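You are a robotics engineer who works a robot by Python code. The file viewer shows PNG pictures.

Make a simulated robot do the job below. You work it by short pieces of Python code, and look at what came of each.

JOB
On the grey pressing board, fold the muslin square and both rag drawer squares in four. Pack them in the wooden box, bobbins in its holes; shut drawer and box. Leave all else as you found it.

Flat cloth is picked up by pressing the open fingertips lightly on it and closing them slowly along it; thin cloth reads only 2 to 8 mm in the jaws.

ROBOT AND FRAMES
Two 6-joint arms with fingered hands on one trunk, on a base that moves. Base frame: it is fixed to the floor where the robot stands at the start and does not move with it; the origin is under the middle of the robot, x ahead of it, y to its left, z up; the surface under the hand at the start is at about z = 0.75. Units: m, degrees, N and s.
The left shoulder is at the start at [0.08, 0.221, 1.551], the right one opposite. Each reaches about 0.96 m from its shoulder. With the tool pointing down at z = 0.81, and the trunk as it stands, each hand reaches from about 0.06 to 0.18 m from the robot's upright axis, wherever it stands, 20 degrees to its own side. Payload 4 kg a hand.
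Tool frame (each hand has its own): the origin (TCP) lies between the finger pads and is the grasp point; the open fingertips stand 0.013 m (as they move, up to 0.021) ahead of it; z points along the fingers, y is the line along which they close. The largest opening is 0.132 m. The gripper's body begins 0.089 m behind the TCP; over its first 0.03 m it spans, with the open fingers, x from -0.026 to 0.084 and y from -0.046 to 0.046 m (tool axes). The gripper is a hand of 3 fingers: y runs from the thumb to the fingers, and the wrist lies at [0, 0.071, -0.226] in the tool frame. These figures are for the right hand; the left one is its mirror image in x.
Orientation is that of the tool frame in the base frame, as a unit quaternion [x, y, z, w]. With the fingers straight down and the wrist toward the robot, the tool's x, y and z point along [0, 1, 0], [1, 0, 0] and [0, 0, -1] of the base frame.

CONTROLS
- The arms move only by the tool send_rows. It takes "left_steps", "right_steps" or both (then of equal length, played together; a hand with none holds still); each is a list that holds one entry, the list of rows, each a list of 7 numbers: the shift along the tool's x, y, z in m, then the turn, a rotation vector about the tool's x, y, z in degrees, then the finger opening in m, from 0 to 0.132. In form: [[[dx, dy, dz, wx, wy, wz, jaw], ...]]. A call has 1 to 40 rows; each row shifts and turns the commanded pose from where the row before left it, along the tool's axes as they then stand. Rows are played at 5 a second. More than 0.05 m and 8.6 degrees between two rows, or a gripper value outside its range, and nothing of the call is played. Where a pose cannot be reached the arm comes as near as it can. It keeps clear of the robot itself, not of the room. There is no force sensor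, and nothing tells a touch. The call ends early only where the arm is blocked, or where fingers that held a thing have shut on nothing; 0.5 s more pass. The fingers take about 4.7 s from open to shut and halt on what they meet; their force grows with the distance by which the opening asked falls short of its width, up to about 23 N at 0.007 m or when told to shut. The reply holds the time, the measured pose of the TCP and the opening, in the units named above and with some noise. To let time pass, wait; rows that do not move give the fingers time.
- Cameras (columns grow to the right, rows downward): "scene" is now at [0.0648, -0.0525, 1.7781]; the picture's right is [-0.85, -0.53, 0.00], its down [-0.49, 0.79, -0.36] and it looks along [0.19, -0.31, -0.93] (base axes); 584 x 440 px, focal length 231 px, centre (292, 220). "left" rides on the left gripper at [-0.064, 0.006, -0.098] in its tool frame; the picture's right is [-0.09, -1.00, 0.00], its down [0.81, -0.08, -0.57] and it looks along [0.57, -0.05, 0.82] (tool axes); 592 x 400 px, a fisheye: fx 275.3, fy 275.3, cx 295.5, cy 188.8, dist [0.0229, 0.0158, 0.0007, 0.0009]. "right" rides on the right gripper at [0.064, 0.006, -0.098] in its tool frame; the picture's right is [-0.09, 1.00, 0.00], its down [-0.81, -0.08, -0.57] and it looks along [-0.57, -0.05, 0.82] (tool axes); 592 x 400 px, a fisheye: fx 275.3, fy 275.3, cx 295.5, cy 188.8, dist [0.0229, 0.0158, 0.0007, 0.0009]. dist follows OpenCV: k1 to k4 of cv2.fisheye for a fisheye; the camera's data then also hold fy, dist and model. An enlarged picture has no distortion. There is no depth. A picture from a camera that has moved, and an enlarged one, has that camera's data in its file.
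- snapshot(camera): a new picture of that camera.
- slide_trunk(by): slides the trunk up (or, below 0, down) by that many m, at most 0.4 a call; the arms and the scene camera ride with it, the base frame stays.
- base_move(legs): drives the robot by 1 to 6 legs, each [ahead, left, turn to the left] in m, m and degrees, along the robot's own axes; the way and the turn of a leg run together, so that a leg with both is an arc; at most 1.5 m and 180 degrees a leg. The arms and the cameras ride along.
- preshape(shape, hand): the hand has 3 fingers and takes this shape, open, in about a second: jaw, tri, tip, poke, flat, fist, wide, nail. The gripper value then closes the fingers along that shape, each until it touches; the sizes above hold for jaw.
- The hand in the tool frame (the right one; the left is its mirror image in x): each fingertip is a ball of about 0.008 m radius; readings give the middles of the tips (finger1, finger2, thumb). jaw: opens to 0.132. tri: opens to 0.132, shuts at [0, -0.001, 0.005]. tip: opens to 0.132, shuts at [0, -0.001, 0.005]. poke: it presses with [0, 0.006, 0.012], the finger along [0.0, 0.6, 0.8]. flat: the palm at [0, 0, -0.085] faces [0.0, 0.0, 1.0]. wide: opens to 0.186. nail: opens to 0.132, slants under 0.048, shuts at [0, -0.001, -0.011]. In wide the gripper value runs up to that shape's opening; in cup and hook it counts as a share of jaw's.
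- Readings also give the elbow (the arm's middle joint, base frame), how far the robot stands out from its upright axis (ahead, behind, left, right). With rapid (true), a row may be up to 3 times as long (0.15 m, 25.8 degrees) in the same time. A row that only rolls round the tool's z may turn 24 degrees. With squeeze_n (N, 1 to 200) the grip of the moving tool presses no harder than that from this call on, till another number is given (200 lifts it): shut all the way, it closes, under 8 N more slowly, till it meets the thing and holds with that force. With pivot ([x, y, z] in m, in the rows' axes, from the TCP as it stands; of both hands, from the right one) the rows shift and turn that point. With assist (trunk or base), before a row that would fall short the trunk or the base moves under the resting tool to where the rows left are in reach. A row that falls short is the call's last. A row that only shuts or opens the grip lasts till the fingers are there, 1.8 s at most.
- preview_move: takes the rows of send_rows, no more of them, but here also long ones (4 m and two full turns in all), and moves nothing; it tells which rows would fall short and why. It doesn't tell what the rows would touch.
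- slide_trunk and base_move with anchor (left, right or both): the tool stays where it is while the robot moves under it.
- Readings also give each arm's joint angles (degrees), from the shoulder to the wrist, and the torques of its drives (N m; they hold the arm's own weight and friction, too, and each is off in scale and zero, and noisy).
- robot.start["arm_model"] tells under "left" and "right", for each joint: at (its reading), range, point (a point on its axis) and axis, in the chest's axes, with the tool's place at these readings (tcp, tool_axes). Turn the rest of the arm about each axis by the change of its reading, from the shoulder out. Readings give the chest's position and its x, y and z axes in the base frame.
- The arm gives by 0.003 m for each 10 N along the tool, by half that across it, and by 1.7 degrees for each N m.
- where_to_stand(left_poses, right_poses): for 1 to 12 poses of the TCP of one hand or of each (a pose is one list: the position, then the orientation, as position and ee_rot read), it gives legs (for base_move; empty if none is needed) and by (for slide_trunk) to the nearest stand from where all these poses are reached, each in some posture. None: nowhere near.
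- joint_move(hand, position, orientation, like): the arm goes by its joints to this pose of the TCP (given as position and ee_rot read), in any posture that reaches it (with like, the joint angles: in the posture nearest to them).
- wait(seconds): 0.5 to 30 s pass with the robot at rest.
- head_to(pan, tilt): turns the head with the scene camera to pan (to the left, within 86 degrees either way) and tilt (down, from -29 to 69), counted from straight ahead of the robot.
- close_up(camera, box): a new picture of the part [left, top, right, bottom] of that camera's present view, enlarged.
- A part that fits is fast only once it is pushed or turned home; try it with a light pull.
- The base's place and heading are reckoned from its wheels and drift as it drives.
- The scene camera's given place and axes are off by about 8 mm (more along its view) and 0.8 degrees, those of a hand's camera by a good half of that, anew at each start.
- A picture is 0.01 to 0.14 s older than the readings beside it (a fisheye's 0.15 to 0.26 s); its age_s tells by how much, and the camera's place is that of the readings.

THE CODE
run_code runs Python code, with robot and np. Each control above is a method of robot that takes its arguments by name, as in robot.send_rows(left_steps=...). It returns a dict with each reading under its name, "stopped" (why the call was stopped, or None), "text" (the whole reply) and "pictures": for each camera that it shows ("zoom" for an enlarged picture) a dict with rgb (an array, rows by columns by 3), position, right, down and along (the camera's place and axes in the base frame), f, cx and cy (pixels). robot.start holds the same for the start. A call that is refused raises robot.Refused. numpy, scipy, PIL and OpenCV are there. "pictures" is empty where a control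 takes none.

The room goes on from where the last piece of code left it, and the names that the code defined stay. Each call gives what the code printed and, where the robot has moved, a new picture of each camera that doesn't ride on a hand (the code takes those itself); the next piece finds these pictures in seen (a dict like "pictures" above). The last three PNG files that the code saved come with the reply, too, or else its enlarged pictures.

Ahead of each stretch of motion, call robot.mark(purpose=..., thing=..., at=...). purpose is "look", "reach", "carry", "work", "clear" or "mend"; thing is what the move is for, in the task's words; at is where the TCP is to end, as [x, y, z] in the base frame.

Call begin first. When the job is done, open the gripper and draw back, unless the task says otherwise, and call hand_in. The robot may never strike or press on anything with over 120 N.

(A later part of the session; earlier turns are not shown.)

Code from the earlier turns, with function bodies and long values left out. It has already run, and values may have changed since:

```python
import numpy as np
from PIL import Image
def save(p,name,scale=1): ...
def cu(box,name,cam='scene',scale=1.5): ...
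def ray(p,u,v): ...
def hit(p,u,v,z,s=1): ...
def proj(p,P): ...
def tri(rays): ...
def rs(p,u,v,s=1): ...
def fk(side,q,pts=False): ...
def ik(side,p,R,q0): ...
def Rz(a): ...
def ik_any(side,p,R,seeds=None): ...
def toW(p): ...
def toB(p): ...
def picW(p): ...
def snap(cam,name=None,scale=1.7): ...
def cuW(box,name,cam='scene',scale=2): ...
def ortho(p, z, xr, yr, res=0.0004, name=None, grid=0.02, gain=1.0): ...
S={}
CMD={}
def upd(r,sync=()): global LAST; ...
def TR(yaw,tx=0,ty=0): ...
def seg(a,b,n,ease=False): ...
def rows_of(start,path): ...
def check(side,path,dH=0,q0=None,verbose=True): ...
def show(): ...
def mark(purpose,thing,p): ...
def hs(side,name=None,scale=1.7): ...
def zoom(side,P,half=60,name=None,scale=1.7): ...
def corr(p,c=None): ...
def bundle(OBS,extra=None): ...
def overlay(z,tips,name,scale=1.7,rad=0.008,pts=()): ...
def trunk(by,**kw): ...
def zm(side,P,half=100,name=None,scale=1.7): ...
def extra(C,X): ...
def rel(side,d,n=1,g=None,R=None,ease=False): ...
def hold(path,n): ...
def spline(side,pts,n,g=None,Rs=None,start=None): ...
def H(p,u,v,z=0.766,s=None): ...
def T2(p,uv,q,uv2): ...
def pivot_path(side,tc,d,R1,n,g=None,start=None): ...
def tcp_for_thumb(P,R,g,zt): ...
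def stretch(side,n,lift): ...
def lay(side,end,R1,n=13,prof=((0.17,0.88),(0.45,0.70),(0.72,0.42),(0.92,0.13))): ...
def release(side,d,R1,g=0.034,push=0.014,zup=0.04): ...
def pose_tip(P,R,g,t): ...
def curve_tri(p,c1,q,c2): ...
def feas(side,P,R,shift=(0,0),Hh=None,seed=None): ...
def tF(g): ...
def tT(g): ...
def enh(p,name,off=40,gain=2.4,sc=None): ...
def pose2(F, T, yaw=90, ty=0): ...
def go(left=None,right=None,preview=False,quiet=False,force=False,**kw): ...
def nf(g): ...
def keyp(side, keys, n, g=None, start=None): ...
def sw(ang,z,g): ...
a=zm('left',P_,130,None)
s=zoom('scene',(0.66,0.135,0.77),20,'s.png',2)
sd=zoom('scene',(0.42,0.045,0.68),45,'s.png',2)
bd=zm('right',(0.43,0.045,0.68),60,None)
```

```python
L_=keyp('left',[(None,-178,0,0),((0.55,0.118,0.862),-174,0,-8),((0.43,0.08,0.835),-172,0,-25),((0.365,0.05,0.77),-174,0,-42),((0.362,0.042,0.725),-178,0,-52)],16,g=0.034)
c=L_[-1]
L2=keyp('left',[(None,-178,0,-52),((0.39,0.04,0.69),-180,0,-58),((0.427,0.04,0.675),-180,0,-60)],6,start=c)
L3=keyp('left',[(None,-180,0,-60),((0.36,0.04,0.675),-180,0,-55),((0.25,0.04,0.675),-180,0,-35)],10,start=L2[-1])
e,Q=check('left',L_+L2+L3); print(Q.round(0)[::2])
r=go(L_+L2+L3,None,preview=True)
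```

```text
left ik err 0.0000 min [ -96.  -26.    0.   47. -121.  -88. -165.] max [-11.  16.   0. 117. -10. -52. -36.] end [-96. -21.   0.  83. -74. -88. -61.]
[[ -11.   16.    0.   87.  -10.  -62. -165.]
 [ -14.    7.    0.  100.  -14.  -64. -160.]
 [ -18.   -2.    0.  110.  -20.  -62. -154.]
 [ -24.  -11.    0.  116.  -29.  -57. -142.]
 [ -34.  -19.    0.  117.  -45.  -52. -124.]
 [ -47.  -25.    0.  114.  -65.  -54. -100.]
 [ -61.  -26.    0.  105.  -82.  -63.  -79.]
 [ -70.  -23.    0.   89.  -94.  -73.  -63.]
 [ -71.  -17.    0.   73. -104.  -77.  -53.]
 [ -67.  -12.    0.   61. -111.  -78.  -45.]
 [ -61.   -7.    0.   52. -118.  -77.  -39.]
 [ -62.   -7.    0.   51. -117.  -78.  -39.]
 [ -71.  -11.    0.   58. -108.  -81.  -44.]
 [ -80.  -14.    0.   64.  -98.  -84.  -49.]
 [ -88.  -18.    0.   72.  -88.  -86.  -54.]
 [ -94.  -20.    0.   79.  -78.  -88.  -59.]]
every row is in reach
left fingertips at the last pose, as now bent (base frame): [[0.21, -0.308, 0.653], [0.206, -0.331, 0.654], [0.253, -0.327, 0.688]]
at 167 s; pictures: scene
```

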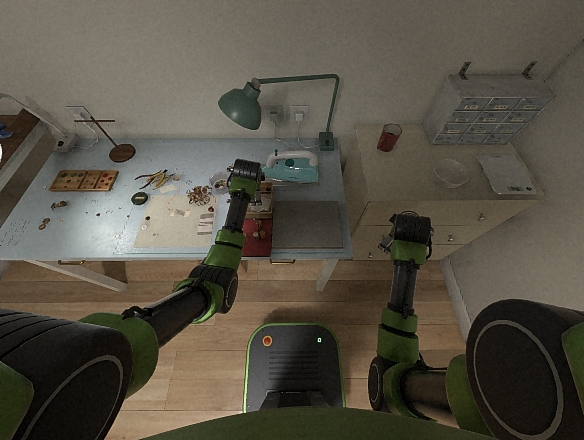

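```python
mark('reach','rag drawer',(0.427,0.04,0.675))
go(L_+[L_[-1]],None)
import time
def still():
    time.sleep(0.35)
still()
a=zm('left',(0.44,0.04,0.68),150,None); enh(a,'a.png',0,1.3)
af=snap('left'); Image.fromarray(np.asarray(af['rgb']).astype(np.uint8)).resize((1184,800),Image.BICUBIC).save('af.png')
```

```text
t 170.8
left p [0.3618 0.0423 0.7242] d(mm) [-0.2  0.3 -0.8] rot [-0.2  0.1  0.1] g 0.0347 tips [[-0.0119, 0.0255, 0.0047], [0.0117, 0.025, 0.0056], [0.0004, -0.0265, 0.0035]]
right p [ 0.4421 -0.3349  0.8738] d(mm) [ 2.1  0.1 -1.2] rot [-0.1 -0.2  0.3] g 0.0552 tips [[0.0122, 0.0343, 0.0048], [-0.0121, 0.0347, 0.0039], [-0.0007, -0.0369, 0.0046]]
at 171 s; pictures: scene, a.png, af.png
```

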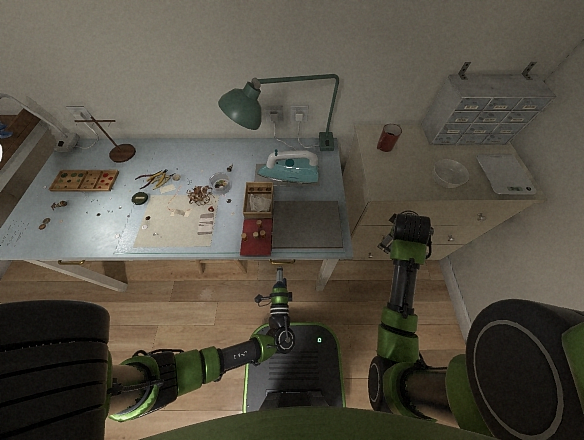

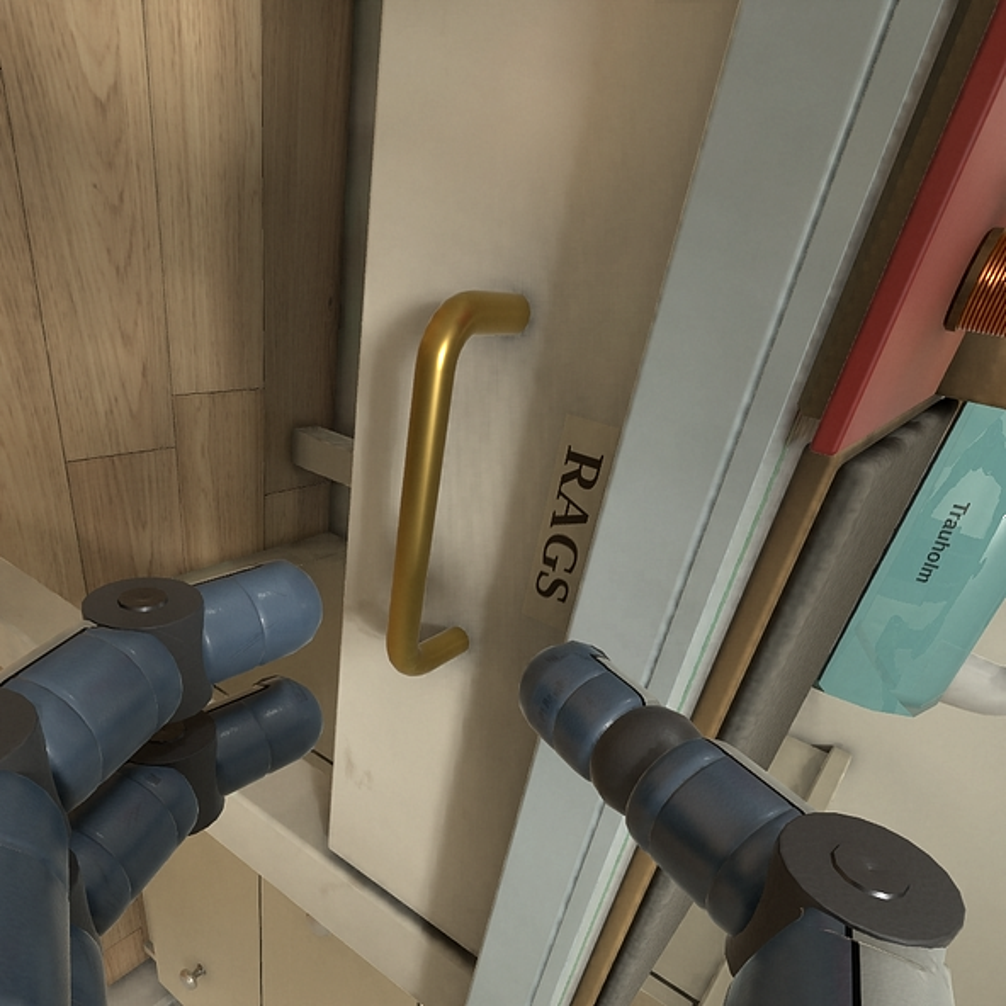

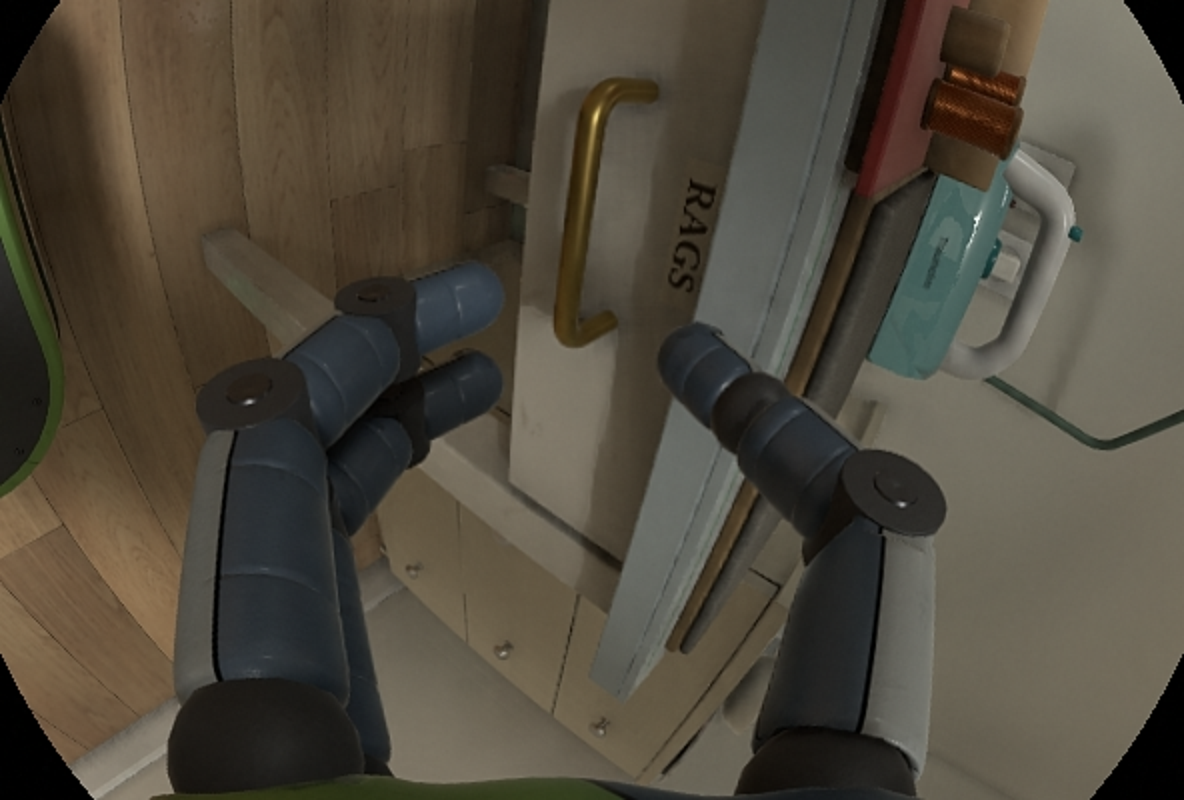

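```python
print('L',T2(a,(448,318),sd,(494,495)),'R',T2(a,(407,658),sd,(721,495)),'mid',T2(a,(419,505),sd,(606,499)))
def Hx(p,u,v,x):
    s_=2 if p['cam']=='scene' else 1.7
    o,d=rs(corr(p),u,v,s_); return o+d*(x-o[0])/d[0]
def Hy(p,u,v,y):
    s_=2 if p['cam']=='scene' else 1.7
    o,d=rs(corr(p),u,v,s_); return o+d*(y-o[1])/d[1]
print('stub L',Hy(a,526,314,0.0885),'stub R',Hy(a,465,638,-0.010))
print('table under edge',Hx(a,612,480,0.427),'top edge',Hx(a,737,450,0.427))
for x in(0.455,0.46,0.465): print('drawer bottom',Hx(a,353,450,x),'corner',Hx(a,329,848,x),'stub',Hx(a,526,314,x))
```

```text
L (array([0.4333, 0.0889, 0.6675]), 1.0) R (array([ 0.4339, -0.0074,  0.6663]), 2.2) mid (array([0.4327, 0.042 , 0.6651]), 2.1)
stub L [0.4909 0.0885 0.6544] stub R [ 0.4675 -0.01    0.6673]
table under edge [0.427  0.0681 0.7211] top edge [0.427  0.0805 0.744 ]
drawer bottom [0.455  0.0438 0.6204] corner [ 0.455  -0.1419  0.6206] stub [0.455  0.092  0.6759]
drawer bottom [0.46   0.0419 0.6158] corner [ 0.46   -0.1491  0.616 ] stub [0.46   0.0915 0.6729]
drawer bottom [0.465  0.0401 0.6112] corner [ 0.465  -0.1563  0.6114] stub [0.465  0.091  0.6699]
at 171 s; pictures: none, as the robot has not moved
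```

```python
def toolhit(p,u,v,xt):
    o,d=rs(corr(p),u,v,1.7); o=p['R'].T@(o-p['tcp']); d=p['R'].T@d; return o+d*(xt-o[0])/d[0]
print('thumb ball',toolhit(a,570,695,0),'j1',toolhit(a,645,762,0),'j2',toolhit(a,868,868,-0.0125),'j2 rim',toolhit(a,964,905,-0.012))
print('finger ball',toolhit(a,280,605,-0.012),'j1',toolhit(a,143,600,-0.022),'j1 rim',toolhit(a,82,608,-0.022))
def toolhit2(p,u,v,xt,s_):
    o,d=rs(corr(p),u,v,s_); o=S['left']['R'].T@(o-S['left']['p']); d=S['left']['R'].T@d; return o+d*(xt-o[0])/d[0]
af['cam']='left'
print('finger j2',toolhit2(af,249,390,-0.023,2),toolhit2(af,197,405,-0.023,2),'thumb j2',toolhit2(af,895,487,-0.0125,2))
```

```text
thumb ball [ 0.     -0.0268  0.0048] j1 [ 0.    -0.036 -0.013] j2 [-0.0125 -0.0499 -0.0451] j2 rim [-0.012  -0.0587 -0.0492]
finger ball [-0.012   0.0242  0.007 ] j1 [-0.022   0.0382 -0.0139] j1 rim [-0.022   0.0448 -0.0174]
finger j2 [-0.023   0.0467 -0.0452] [-0.023   0.0532 -0.0495] thumb j2 [-0.0125 -0.0498 -0.0452]
at 171 s; pictures: none, as the robot has not moved
```

```python
def thumb_clear(P,R,g,corner=(0.425,0.721)):
    dy=(0.0347-g)/2
    pts=np.array([[0,-0.0268+dy,0.0045],[0,-0.036+dy*0.85,-0.013],[0,-0.050+dy*0.6,-0.045],[0,-0.04,-0.09]])
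    W_=np.array([P+R@p for p in pts]); c=np.array(corner); best=1
    for i in range(3):
        for t in np.linspace(0,1,20):
            q=(W_[i]*(1-t)+W_[i+1]*t)[[0,2]]
            d=np.hypot(max(0,c[0]-q[0]),max(0,c[1]-q[1]))-0.0097; best=min(best,d)
    return best
BAR=np.array([0.433,0.04,0.666])
for ty in(-64,-68,-72):
    R=TR(-180,0,ty); P=BAR-R@np.array([0,-0.002,-0.001])
    L2=keyp('left',[(None,-178,0,-52),(P-R@np.array([0,0,0.035]),-180,0,ty+3),(P,-180,0,ty)],7,g=0.024)
    e,Q=check('left',L2); print(ty,P,[round(thumb_clear(*p),4) for p in L2[-3:]])
```

```text
left ik err 0.0000 min [ -71.  -17.    0.   28. -126.  -85.  -53.] max [ -57.    4.    0.   73. -104.  -77.  -26.] end [ -57.    4.    0.   28. -126.  -85.  -26.]
-64 [0.433  0.04   0.6638] [np.float64(0.0076), np.float64(0.0026), np.float64(-0.0032)]
left ik err 0.0055 min [ -71.  -16.    0.   12. -127.  -93.  -51.] max [ -57.   11.    0.   71. -105.  -79.  -19.] end [ -57.   11.    0.   12. -127.  -93.  -19.]
-68 [0.4332 0.04   0.6638] [np.float64(0.0117), np.float64(0.0064), np.float64(0.0001)]
left ik err 0.0157 min [ -72.  -16.    0.   12. -128.  -99.  -50.] max [ -57.   11.    0.   70. -106.  -80.  -19.] end [ -57.   11.    0.   12. -128.  -95.  -19.]
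-72 [0.4333 0.04   0.6638] [np.float64(0.0157), np.float64(0.0101), np.float64(0.0032)]
at 171 s; pictures: none, as the robot has not moved
```

```python
dH=-0.05
c=[CMD['left'][0]+[0,0,dH],CMD['left'][1],CMD['left'][2]]
for ty in(-72,-76):
    R=TR(-180,0,ty); P=BAR-R@np.array([0,-0.003,0.0005])
    L2=keyp('left',[(None,-178,0,-52),(P-R@np.array([0,0,0.035]),-180,0,ty+5),(P,-180,0,ty)],8,g=0.022,start=c)
    L3=keyp('left',[(None,-180,0,ty),(P+[-0.08,0,0],-180,0,ty+12),(P+[-0.20,0,0],-180,0,-35)],10,start=L2[-1])
    e,Q=check('left',L2,dH); print(ty,P,[round(float(thumb_clear(*p)),4) for p in L2[-3:]])
    e,Q=check('left',L2+L3,dH)
```

```text
left ik err 0.0000 min [ -71.  -18.    0.   41. -129.  -88.  -53.] max [ -58.   -2.    0.   74. -105.  -79.  -32.] end [ -58.   -2.    0.   41. -129.  -88.  -32.]
-72 [0.4316 0.04   0.6633] [0.0117, 0.0085, 0.0055]
left ik err 0.0000 min [-102.  -24.    0.   41. -129.  -95.  -65.] max [-58.  -2.   0.  92. -72. -79. -32.] end [-102.  -24.    0.   92.  -72.  -95.  -65.]
left ik err 0.0000 min [ -72.  -17.    0.   29. -130.  -96.  -52.] max [ -57.    4.    0.   73. -106.  -80.  -27.] end [ -57.    4.    0.   29. -130.  -96.  -27.]
-76 [0.4318 0.04   0.6632] [0.0155, 0.012, 0.0084]
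left ik err 0.0000 min [-102.  -24.    0.   29. -130.  -96.  -65.] max [-57.   4.   0.  92. -72. -80. -27.] end [-102.  -24.    0.   92.  -72.  -95.  -65.]
at 171 s; pictures: none, as the robot has not moved
```

```python
trunk(-0.05)
ty=-73; R=TR(-180,0,ty); P=BAR-R@np.array([0,-0.003,0.0005])
L2=keyp('left',[(None,-178,0,-52),(P-R@np.array([0,0,0.035]),-180,0,ty+5),(P,-180,0,ty)],8,g=0.022)
go(L2+[L2[-1]],None)
still(); a=zm('left',BAR,110,None); enh(a,'a.png',0,1.3)
print('bar in tool',S['left']['R'].T@(BAR-S['left']['p']))
```

```text
None chest [ 0.0044 -0.0039  1.3303]
left p [0.3617 0.0422 0.6753] d(mm) [-0.3  0.2  0.3] rot [-0.2  0.1  0.1] g 0.0347 tips [[-0.0119, 0.0255, 0.0047], [0.0117, 0.025, 0.0056], [0.0004, -0.0265, 0.0035]]
right p [ 0.4418 -0.3354  0.8237] d(mm) [ 1.8 -0.4 -1.3] rot [-0.1 -0.2  0.3] g 0.0552 tips [[0.0122, 0.0343, 0.0048], [-0.0121, 0.0347, 0.0039], [-0.0007, -0.0369, 0.0046]]
t 174.2
left p [0.4314 0.0398 0.663 ] d(mm) [-0.3 -0.2 -0.3] rot [-0.1  0.2 -0. ] g 0.0235 tips [[-0.0123, 0.0191, 0.0041], [0.0115, 0.0197, 0.0048], [0.0002, -0.0202, 0.0039]]
right p [ 0.4419 -0.3352  0.8232] d(mm) [ 1.9 -0.2 -1.8] rot [-0.1 -0.2  0.3] g 0.0552 tips [[0.0122, 0.0343, 0.0048], [-0.0121, 0.0347, 0.0039], [-0.0007, -0.0369, 0.0046]]
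bar in tool [-0.0002 -0.0033  0.0006]
at 174 s; pictures: scene, a.png
```

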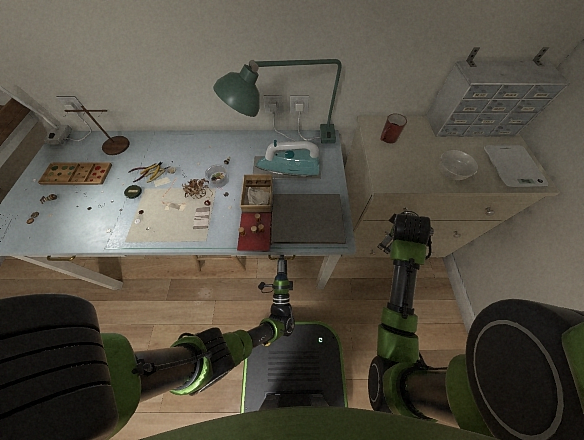

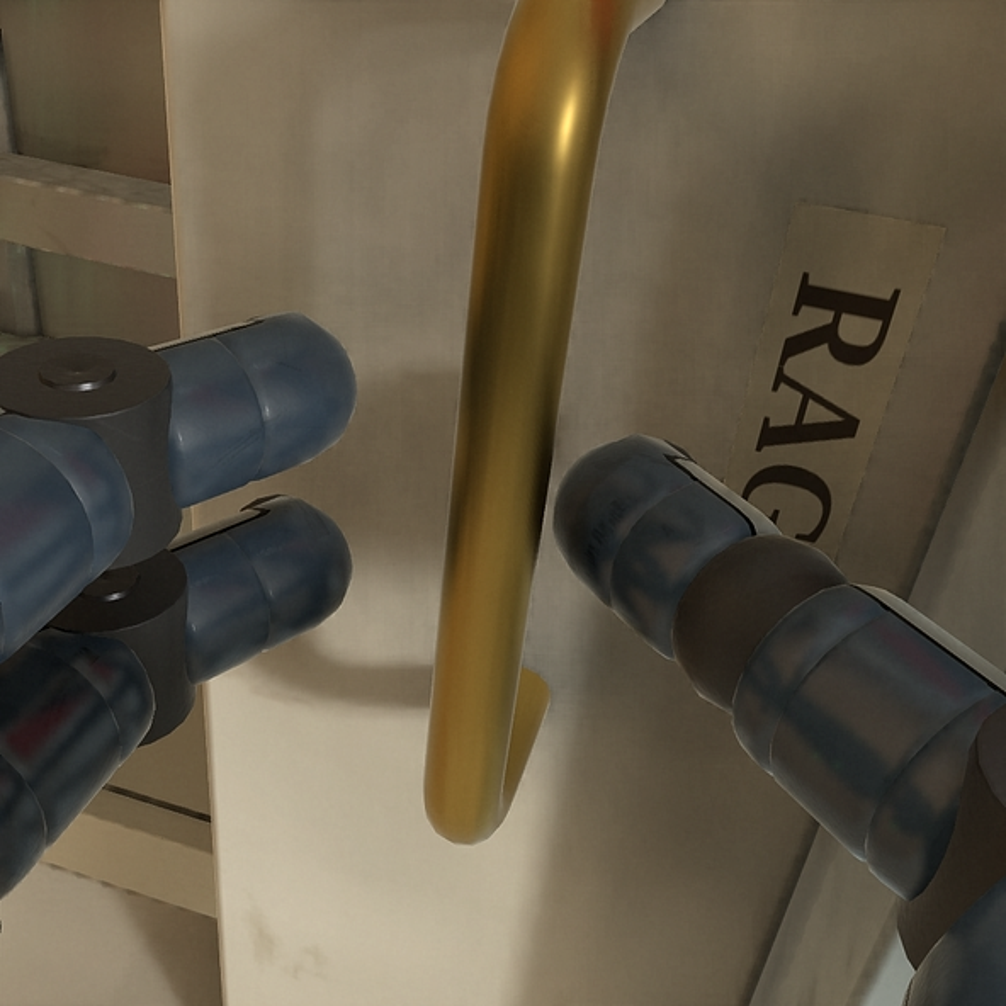

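```python
BAR=np.array([0.433,0.04,0.6675]); tb=np.array([0,0,-0.002])
def barpose(x,ty,g=0.0): 
    R=TR(-180,0,ty); return (np.array([x,BAR[1],BAR[2]])-R@tb,R,g)
c=barpose(0.433,-73,0.0)
L_=seg(CMD['left'],c,4)+[c]
mark('work','rag drawer',barpose(0.30,-55)[0])
go(L_,None,quiet=True); print(S['left']['g'],S['left']['tips'],S['left']['tau'])
n=12; L_=[]
for i in range(1,n+1):
    u=(1-np.cos(np.pi*i/n))/2; L_.append(barpose(0.433-0.13*u,-73+16*u))
go(L_,None); print(S['left']['tau'])
still(); a=zm('left',S['left']['p'],130,None); enh(a,'a.png',0,1.3)
s=zoom('scene',(0.40,0.04,0.65),70,'s.png',2)
```

```text
0.0008 [[-0.0112  0.006   0.0068]
 [ 0.0129  0.0076  0.0046]
 [-0.0001 -0.011   0.0048]] [-0.29  6.54  0.08  2.38 -0.66 -0.94 -0.08]
t 178.5
left p [0.3089 0.0409 0.6637] d(mm) [ 4.3  0.9 -2.7] rot [ 0.  -0.1  0.2] g 0.0006 tips [[-0.0128, 0.0026, 0.0026], [0.0117, 0.0026, 0.004], [0.0005, -0.0058, 0.0014]]
right p [ 0.4428 -0.3353  0.8229] d(mm) [ 2.8 -0.3 -2.1] rot [ 0.  -0.1  0.4] g 0.0552 tips [[0.0122, 0.0343, 0.0048], [-0.0121, 0.0347, 0.0039], [-0.0007, -0.0369, 0.0046]]
[-1.87  0.26 -0.19  3.63 -0.89 -0.86 -0.2 ]
at 178 s; pictures: scene, a.png, s.png
```

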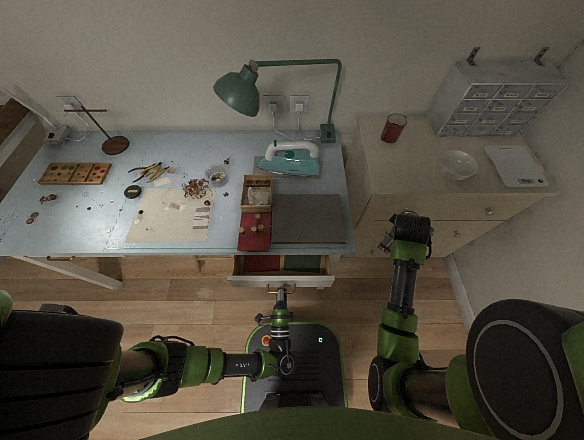

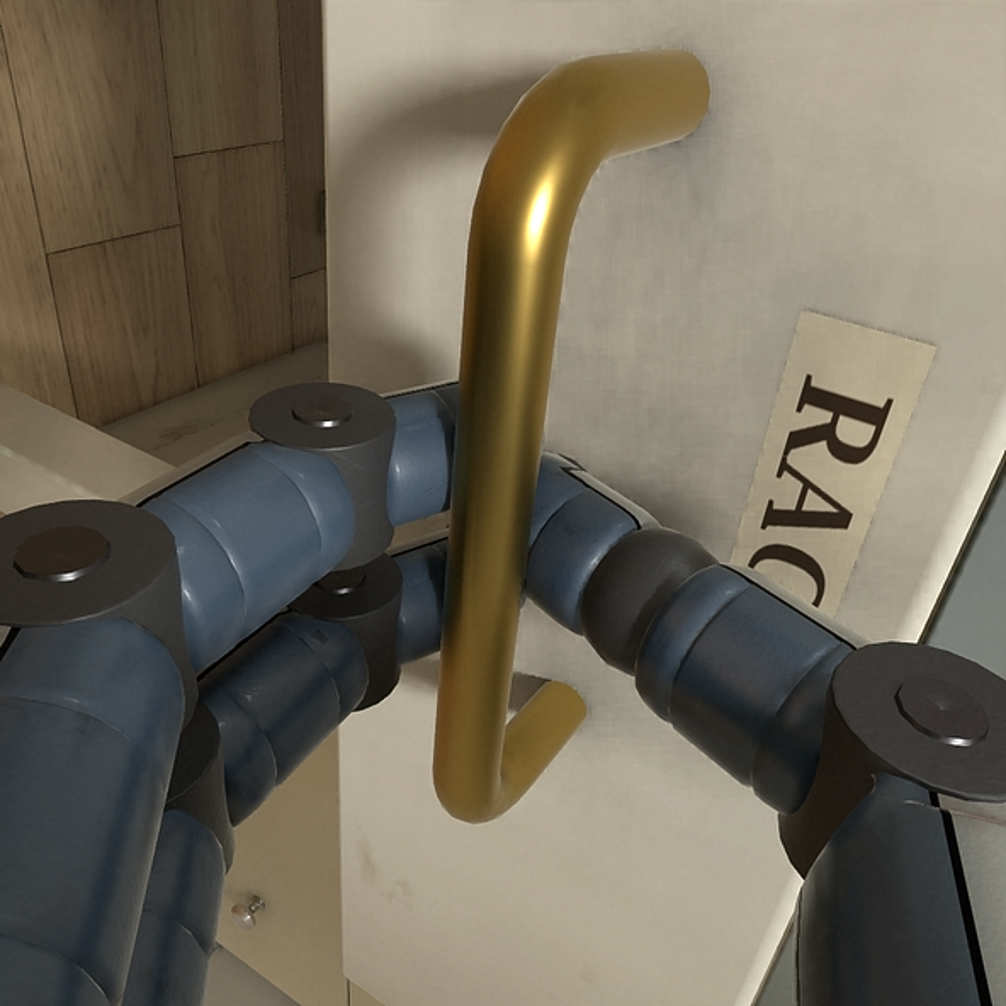

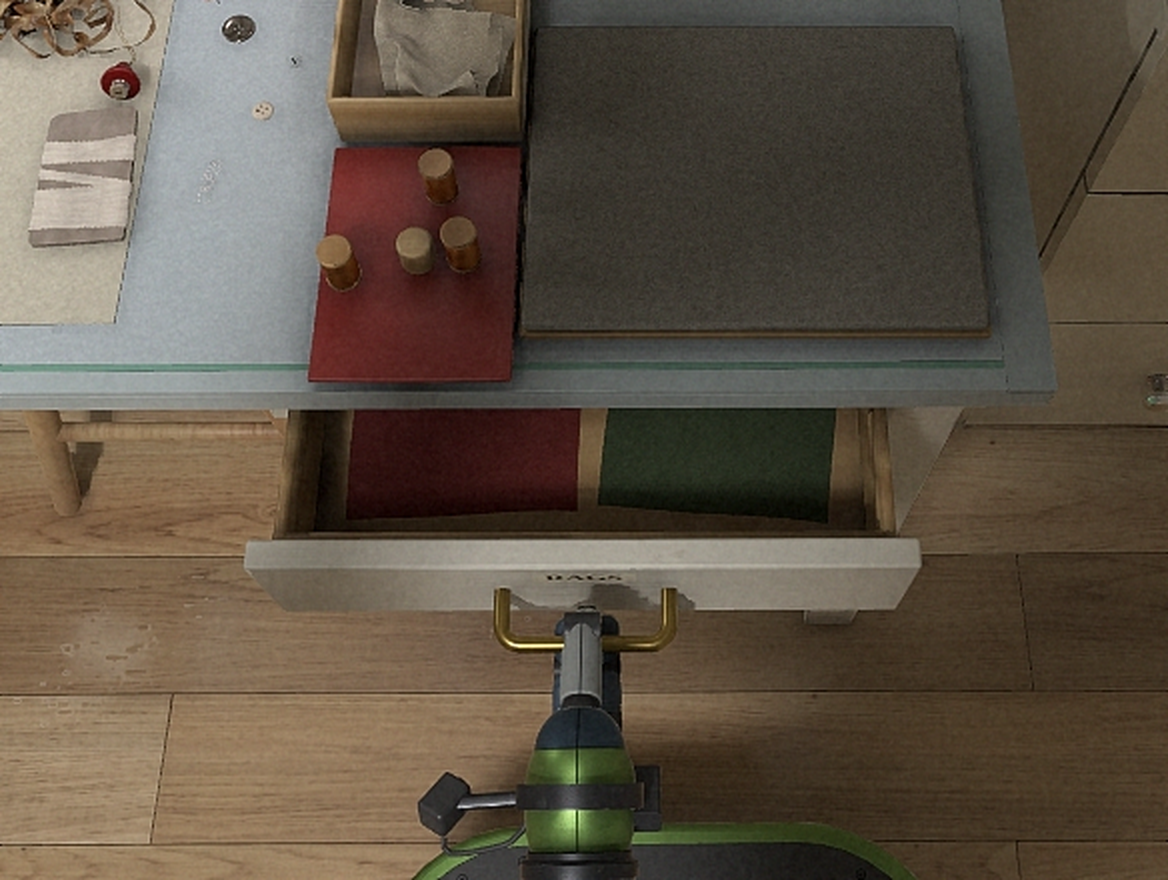

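```python
for z in(0.62,0.63):
    print(z,'red',H(s,345,519,z),H(s,577,510,z),H(s,351,410,z),H(s,579,410,z)); print('  green',H(s,598,504,z),H(s,827,522,z),H(s,607,410,z),H(s,836,410,z))
    print('  floor L/R',H(s,313,528,z),H(s,866,528,z))
print('front top',H(s,246,541,0.72),H(s,919,539,0.72),H(s,244,569,0.72),'bottom',H(s,287,610,0.61))
for z in(0.69,0.70,0.71): print('side top',H(s,275,535,z),H(s,287,535,z),H(s,880,535,z),H(s,895,535,z))
print('bar',H(s,585,645,0.6675))
for x1 in(0.23,0.21,0.19):
  for yaw,ty in((-180,-35),(-180,-28),(-170,-30)):
    R=TR(yaw,0,ty); q,e=feas('left',np.array([x1,0.04,0.6675]),R); print(x1,yaw,ty,q.round(0),round(e,4))
```

```text
0.62 red [0.3919 0.1993 0.62  ] [0.3961 0.0495 0.62  ] [0.4661 0.2021 0.62  ] [0.4644 0.0491 0.62  ]
  green [0.3999 0.0359 0.62  ] [ 0.3864 -0.1119  0.62  ] [0.4642 0.0304 0.62  ] [ 0.4624 -0.1231  0.62  ]
  floor L/R [0.3862 0.2193 0.62  ] [ 0.3822 -0.1367  0.62  ]
0.63 red [0.3889 0.1971 0.63  ] [0.3931 0.049  0.63  ] [0.4624 0.1999 0.63  ] [0.4607 0.0486 0.63  ]
  green [0.3969 0.0355 0.63  ] [ 0.3835 -0.1107  0.63  ] [0.4604 0.0301 0.63  ] [ 0.4587 -0.1218  0.63  ]
  floor L/R [0.3833 0.217  0.63  ] [ 0.3793 -0.1352  0.63  ]
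front top [0.3505 0.2333 0.72  ] [ 0.3473 -0.1515  0.72  ] [0.3345 0.2324 0.72  ] bottom [0.3366 0.2328 0.61  ]
side top [0.3622 0.2249 0.69  ] [0.3621 0.2178 0.69  ] [ 0.3581 -0.1342  0.69  ] [ 0.358  -0.1431  0.69  ]
side top [0.3594 0.2223 0.7   ] [0.3593 0.2153 0.7   ] [ 0.3554 -0.1326  0.7   ] [ 0.3553 -0.1414  0.7   ]
side top [0.3566 0.2197 0.71  ] [0.3565 0.2127 0.71  ] [ 0.3526 -0.131   0.71  ] [ 0.3525 -0.1397  0.71  ]
bar [0.3011 0.0411 0.6675]
0.23 -180 -35 [-103.  -25.    0.   93.  -71.  -96.  -66.] 0.0
0.23 -180 -28 [-97. -26.   0.  98. -67. -89. -70.] 0.0
0.23 -170 -30 [-98. -24.   0.  96. -66. -97. -62.] 0.0
0.21 -180 -35 [-107.  -24.    0.   93.  -69. -100.  -65.] 0.0045
0.21 -180 -28 [-103.  -26.    0.   98.  -65.  -95.  -68.] 0.0
0.21 -170 -30 [-104.  -24.    0.   95.  -64. -102.  -60.] 0.0
0.19 -180 -35 [-107.  -23.    0.   94.  -66. -101.  -67.] 0.0194
0.19 -180 -28 [-107.  -25.    0.   98.  -63.  -98.  -67.] 0.0051
0.19 -170 -30 [-107.  -23.    0.   95.  -61. -105.  -59.] 0.0058
at 178 s; pictures: none, as the robot has not moved
```

```python
tb=np.array([0,0.001,-0.008])
n=12; L_=[]
for i in range(1,n+1):
    u=(1-np.cos(np.pi*i/n))/2; L_.append(barpose(0.297-0.095*u,-57+27*u))
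print(np.round(CMD['left'][0],4),np.round(L_[0][0],4))
_=check('left',L_)
r=go(L_,None,preview=True)
```

```text
[0.3047 0.04   0.6664] [0.3026 0.04   0.6639]
left ik err 0.0000 min [-106.  -25.    0.   71.  -94.  -97.  -66.] max [-92. -17.   0.  95. -66. -96. -54.] end [-106.  -25.    0.   95.  -66.  -97.  -66.]
every row is in reach
left fingertips at the last pose, as now bent (base frame): [[0.186, -0.304, 0.656], [0.183, -0.328, 0.656], [0.191, -0.317, 0.662]]
at 178 s; pictures: scene
```

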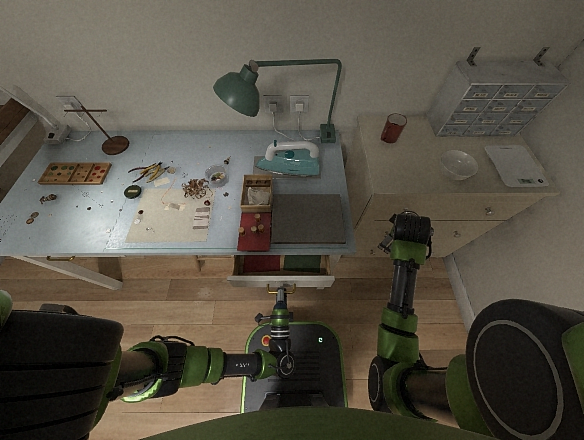

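```python
mark('work','rag drawer',L_[-1][0])
go(L_,None); print(S['left']['tau'])
still(); a=zm('left',S['left']['p'],130,None); enh(a,'a.png',0,1.3)
s=zoom('scene',(0.36,0.04,0.65),62,None); enh(s,'s.png',0,1.5)
```

```text
t 181.3
left p [0.2099 0.0416 0.6583] d(mm) [ 3.1  1.6 -2.8] rot [ 0.1 -0.1  0.2] g 0.0 tips [[-0.0124, -0.0001, 0.0019], [0.0125, -0.001, 0.0029], [-0.0002, -0.0064, 0.0019]]
right p [ 0.4428 -0.3351  0.8231] d(mm) [ 2.8 -0.1 -1.9] rot [-0.1 -0.2  0.3] g 0.0552 tips [[0.0122, 0.0343, 0.0048], [-0.0121, 0.0347, 0.0039], [-0.0007, -0.0369, 0.0046]]
[-1.33  1.78 -0.26  5.01  0.31  0.2  -0.1 ]
at 181 s; pictures: scene, a.png, s.png
```

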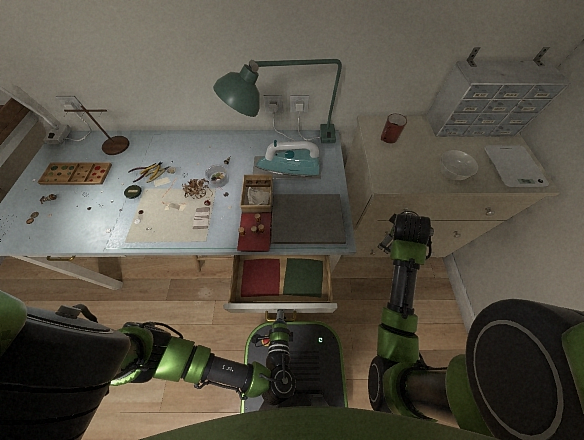

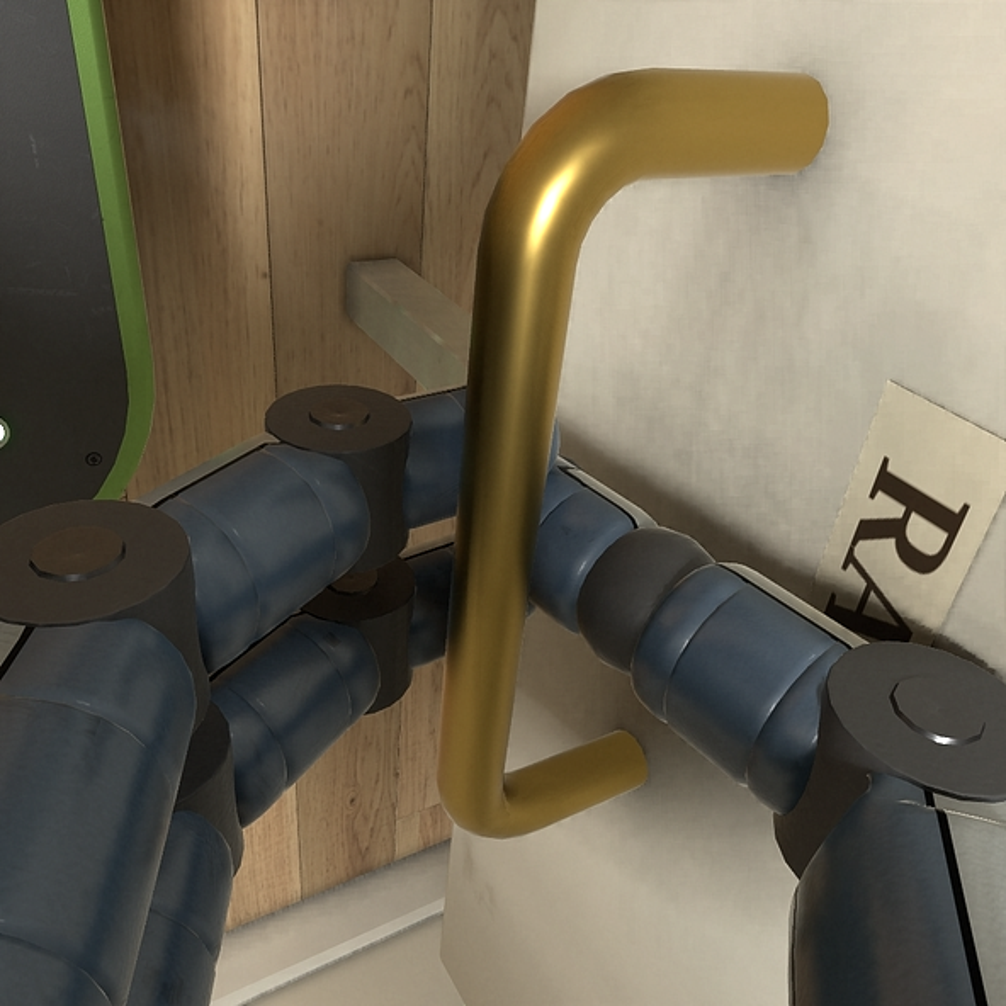

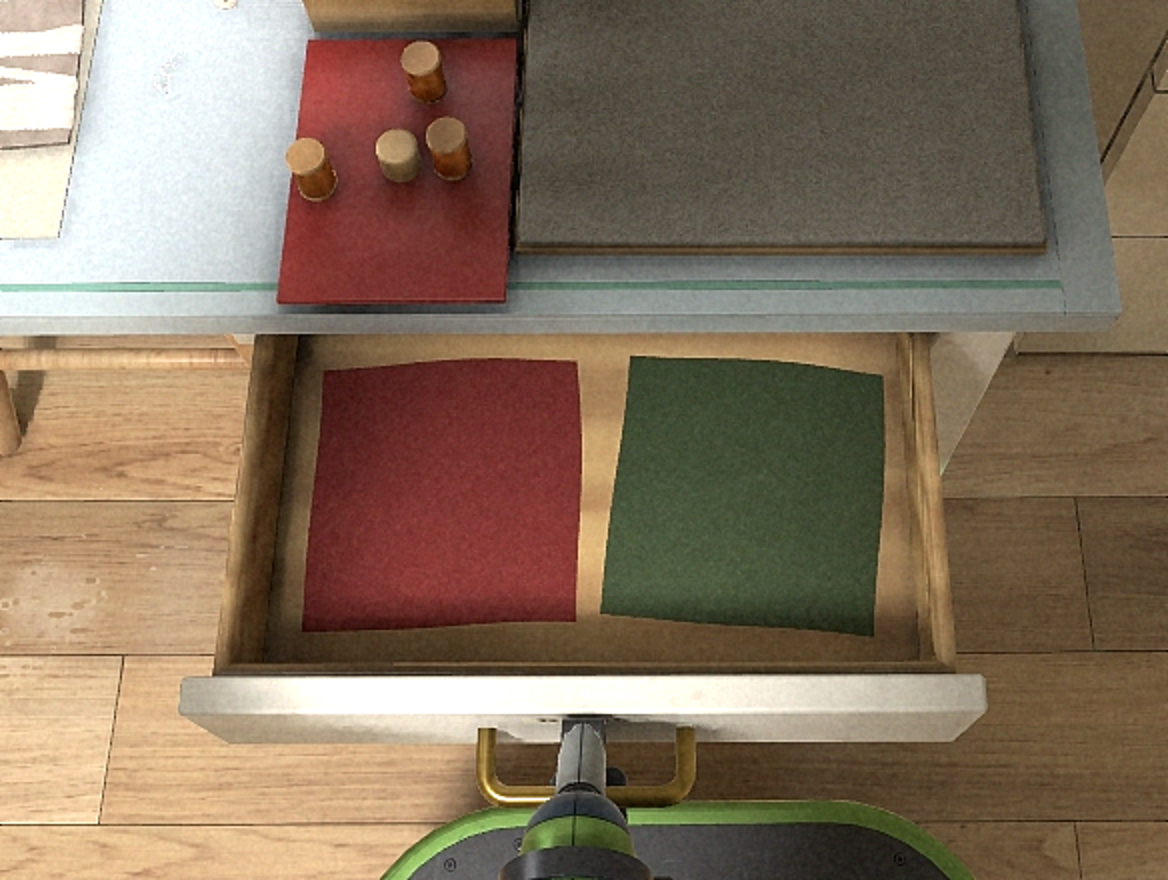

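```python
b=zm('right',(0.37,0.0,0.63),75,None); enh(b,'b.png',0,1.6)
SD=s
RC=dict(NL=(302,631),NR=(575,621),FL=(324,371),FR=(577,361)); GC=dict(NL=(600,613),NR=(873,636),FL=(630,356),FR=(882,376))
for z in(0.62,0.63):
    print(z,{k:H(s,*v,z).round(4)[:2].tolist() for k,v in RC.items()}); print(z,{k:H(s,*v,z).round(4)[:2].tolist() for k,v in GC.items()})
print('bar',H(s,535,796,0.6675),'front',H(s,580,675,0.72))
```

```text
0.62 {'NL': [0.2961, 0.1994], 'NR': [0.2998, 0.0508], 'FL': [0.4438, 0.2008], 'FR': [0.4483, 0.052]}
0.62 {'NL': [0.3038, 0.0371], 'NR': [0.2901, -0.1114], 'FL': [0.4511, 0.0207], 'FR': [0.4371, -0.1273]}
0.63 {'NL': [0.2942, 0.1973], 'NR': [0.2978, 0.0502], 'FL': [0.4404, 0.1986], 'FR': [0.4448, 0.0514]}
0.63 {'NL': [0.3019, 0.0368], 'NR': [0.2882, -0.1102], 'FL': [0.4475, 0.0205], 'FR': [0.4337, -0.1259]}
bar [0.2072 0.0666 0.6675] front [0.2553 0.0426 0.72  ]
at 181 s; pictures: b.png
```

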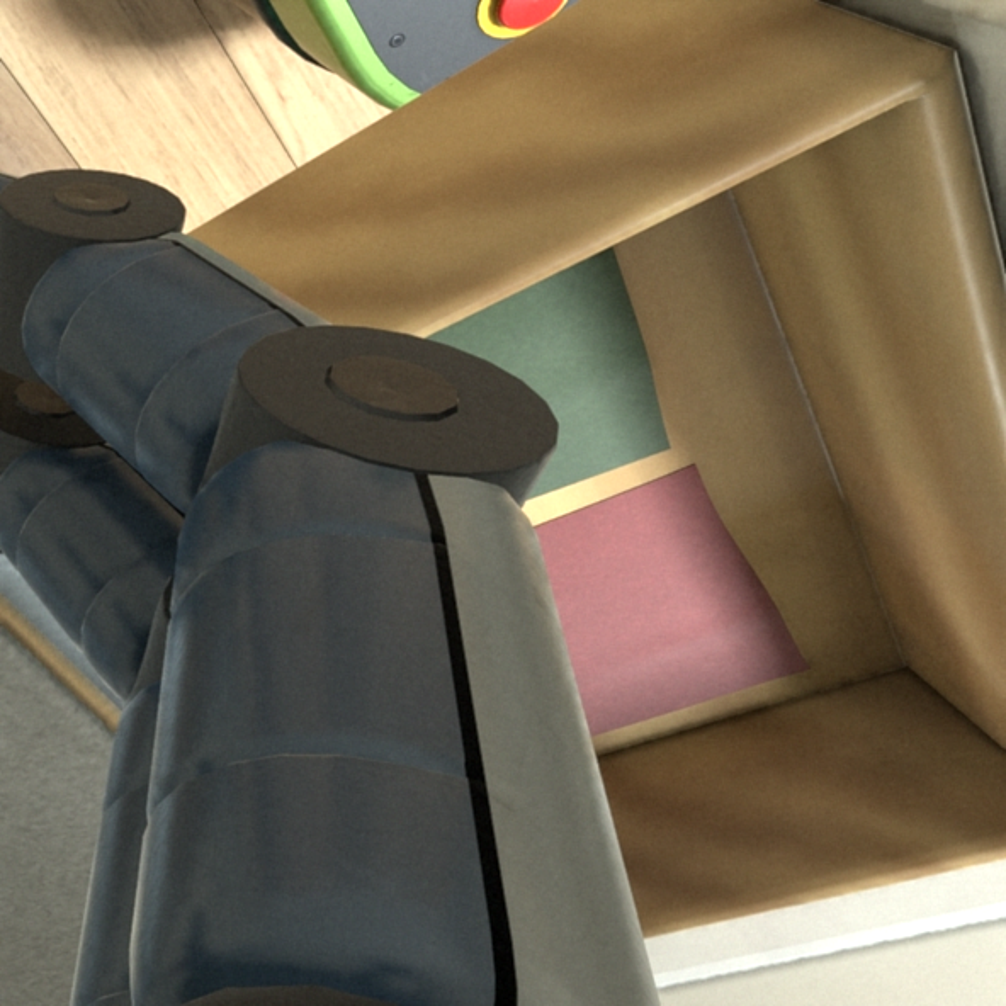

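```python
print('gNL',T2(b,(669,448),s,GC['NL']),'rNR',T2(b,(695,464),s,RC['NR']),'rNL',T2(b,(809,668),s,RC['NL']))
print('side top R near',T2(b,(925,92),s,(946,671)))
def feas2(side,P,R,dH,seed):
    q,e=feas(side,P,R,Hh=S['chest'][2]+dH,seed=np.array(seed,float)); return q.round(0).astype(int).tolist(),round(float(e),4)
for dH in(0,0.05):
  for nm,yl,yr,yaw in(('green',0.017,-0.108,-5),('red',0.188,0.063,-1)):
    print(dH,nm,feas2('left',(0.37,yl,0.64),TR(-180+yaw),dH,[-40,0,0,70,-20,-60,-130]),feas2('right',(0.37,yr,0.64),TR(180+yaw),dH,[-20,0,0,70,-20,-60,-150]))
    print('   up',feas2('left',(0.355,yl,0.86),TR(-180+yaw),dH,[-40,0,0,70,-20,-60,-130]),feas2('right',(0.355,yr,0.86),TR(180+yaw),dH,[-20,0,0,70,-20,-60,-150]))
  print('board',feas2('left',(0.56,-0.078,0.86),TR(-180),dH,[-40,0,0,70,-20,-60,-130]),feas2('right',(0.56,-0.203,0.86),TR(178),dH,[-20,0,0,70,-20,-60,-150]))
  print('board',feas2('left',(0.47,-0.078,0.785),TR(-180,0,-15),dH,[-40,0,0,70,-20,-60,-130]),feas2('right',(0.47,-0.203,0.785),TR(178,0,-15),dH,[-20,0,0,70,-20,-60,-150]))
```

```text
gNL (array([0.3024, 0.0369, 0.629 ]), 0.3) rNR (array([0.2983, 0.0504, 0.629 ]), 0.3) rNL (array([0.2947, 0.1974, 0.6299]), 0.5)
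side top R near (array([ 0.2608, -0.1361,  0.6958]), 1.9)
0 green ([-42, -12, 0, 93, -30, -51, -130], 0.0) ([-29, -18, 0, 98, -29, -49, -133], 0.0)
   up ([-44, -12, 0, 130, -24, -86, -146], 0.0) ([-31, -19, 0, 136, -22, -83, -148], 0.0)
0 red ([-8, -23, 0, 101, -7, -39, -170], 0.0) ([-53, -2, 0, 83, -37, -61, -113], 0.0)
   up ([-9, -25, 0, 140, -6, -75, -172], 0.0027) ([-55, -1, 0, 119, -32, -93, -133], 0.0)
board ([-36, 21, 0, 90, -23, -78, -146], 0.0) ([-4, 7, 0, 110, -6, -77, -172], 0.0096)
board ([-49, 2, 0, 99, -43, -65, -126], 0.0) ([-5, -18, 0, 118, -8, -45, -170], 0.0)
0.05 green ([-42, -9, 0, 82, -34, -44, -124], 0.0) ([-29, -16, 0, 87, -33, -42, -127], 0.0)
   up ([-44, -14, 0, 124, -25, -78, -143], 0.0) ([-31, -21, 0, 129, -23, -75, -144], 0.0)
0.05 red ([-8, -20, 0, 90, -8, -31, -168], 0.0) ([-53, 1, 0, 71, -40, -54, -107], 0.0)
   up ([-9, -27, 0, 133, -5, -66, -172], 0.0008) ([-55, -3, 0, 113, -32, -86, -129], 0.0)
board ([-36, 20, 0, 84, -24, -71, -143], 0.0) ([-4, 5, 0, 104, -6, -69, -172], 0.0072)
board ([-49, 2, 0, 91, -46, -59, -119], 0.0) ([-5, -18, 0, 110, -9, -37, -168], 0.0)
at 181 s; pictures: none, as the robot has not moved
```

```python
mark('clear','rag drawer',(0.207,0.04,0.711))
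c=CMD['left']
go([(c[0],c[1],0.023)],None,quiet=True); print(S['left']['g'],S['left']['p'])
trunk(0.05)
def rag_line(C):
    P={k:H(SD,*v,0.629)[:2] for k,v in C.items()}
    ml=(P['NL']+P['FL'])/2; mr=(P['NR']+P['FR'])/2; return ml,mr
ml,mr=rag_line(GC); ctr=(ml+mr)/2; e=(ml-mr)/np.linalg.norm(ml-mr); th=np.degrees(np.arctan2(-e[0],e[1])); print(ml,mr,ctr,th)
pl=ctr+e*0.059; pr=ctr-e*0.059; print(pl,pr)
L_=keyp('left',[(None,-180,0,-30),((0.222,0.04,0.76),-181,0,-22),((0.29,0.03,0.772),-183,-1,-8),((0.348,0.018,0.725),-186,-1.5,0),((0.356,pl[1],0.675),-186,-1.5,0),((pl[0]-0.004,pl[1],0.660),-186,-1.5,0)],20,g=0.028)
R_=keyp('right',[(None,140,0,-5),((0.385,-0.23,0.85),155,0,-3),((0.35,-0.135,0.785),168,1,0),((0.346,-0.108,0.725),173,1.5,0),((0.35,pr[1],0.675),173,1.5,0),((pr[0]-0.002,pr[1],0.660),173,1.5,0)],20,g=0.028)
_=check('left',L_);_=check('right',R_)
r=go(L_,R_,preview=True)
```

```text
0.023 [0.2056 0.0399 0.6607]
None chest [ 0.0043 -0.0038  1.3808]
left p [0.2065 0.0401 0.7101] d(mm) [-0.3  0.1 -1. ] rot [-0.1  0.1  0.1] g 0.0216 tips [[-0.0126, 0.0191, 0.0052], [0.0123, 0.0194, 0.0049], [0.0, -0.0218, 0.0056]]
right p [ 0.4425 -0.3353  0.8727] d(mm) [ 2.5 -0.3 -2.3] rot [-0.1 -0.2  0.3] g 0.0552 tips [[0.0122, 0.0343, 0.0048], [-0.0121, 0.0347, 0.0039], [-0.0007, -0.0369, 0.0046]]
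[0.375  0.0287] [ 0.3612 -0.1182] [ 0.3681 -0.0448] -5.3451734673744005
[0.3736 0.014 ] [ 0.3626 -0.1035]
left ik err 0.0000 min [-103.  -30.    0.   87.  -65.  -95. -132.] max [-41. -11.   0. 116. -27. -45. -69.] end [ -41.  -11.    0.   87.  -30.  -45. -128.]
right ik err 0.0000 min [ -32.  -25.    0.   92.  -32.  -70. -152.] max [  11.  -14.    0.  128.  -17.  -45. -125.] end [ -30.  -18.    0.   92.  -32.  -45. -125.]
every row is in reach
left fingertips at the last pose, as now bent (base frame): [[0.326, -0.351, 0.654], [0.32, -0.374, 0.654], [0.363, -0.373, 0.654]]
right fingertips at the last pose, as now bent (base frame): [[0.279, -0.484, 0.654], [0.286, -0.461, 0.654], [0.352, -0.493, 0.655]]
at 184 s; pictures: scene
```

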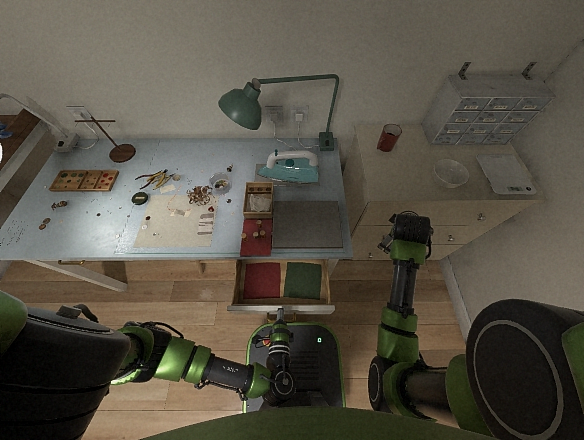

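```python
mark('reach','green rag square',(ctr[0],ctr[1],0.646))
go(L_+[L_[-1]],R_+[R_[-1]])
still()
a=zm('left',(0.37,-0.01,0.63),150,None); enh(a,'a.png',0,1.5)
b=zm('right',(0.365,-0.08,0.63),150,None); enh(b,'b.png',0,1.5)
```

```text
t 188.7
left p [0.3694 0.0148 0.6589] d(mm) [-0.2  0.9 -1.1] rot [0.1 0.  0.1] g 0.0266 tips [[-0.0121, 0.0226, 0.0051], [0.0124, 0.0228, 0.0053], [-0.0012, -0.0233, 0.0034]]
right p [ 0.363  -0.1026  0.6588] d(mm) [ 2.4  0.9 -1.2] rot [ 0.2 -0.4  0.2] g 0.0286 tips [[0.0118, 0.0212, 0.0058], [-0.0123, 0.0225, 0.005], [-0.0001, -0.0231, 0.0036]]
at 189 s; pictures: scene, a.png, b.png
```

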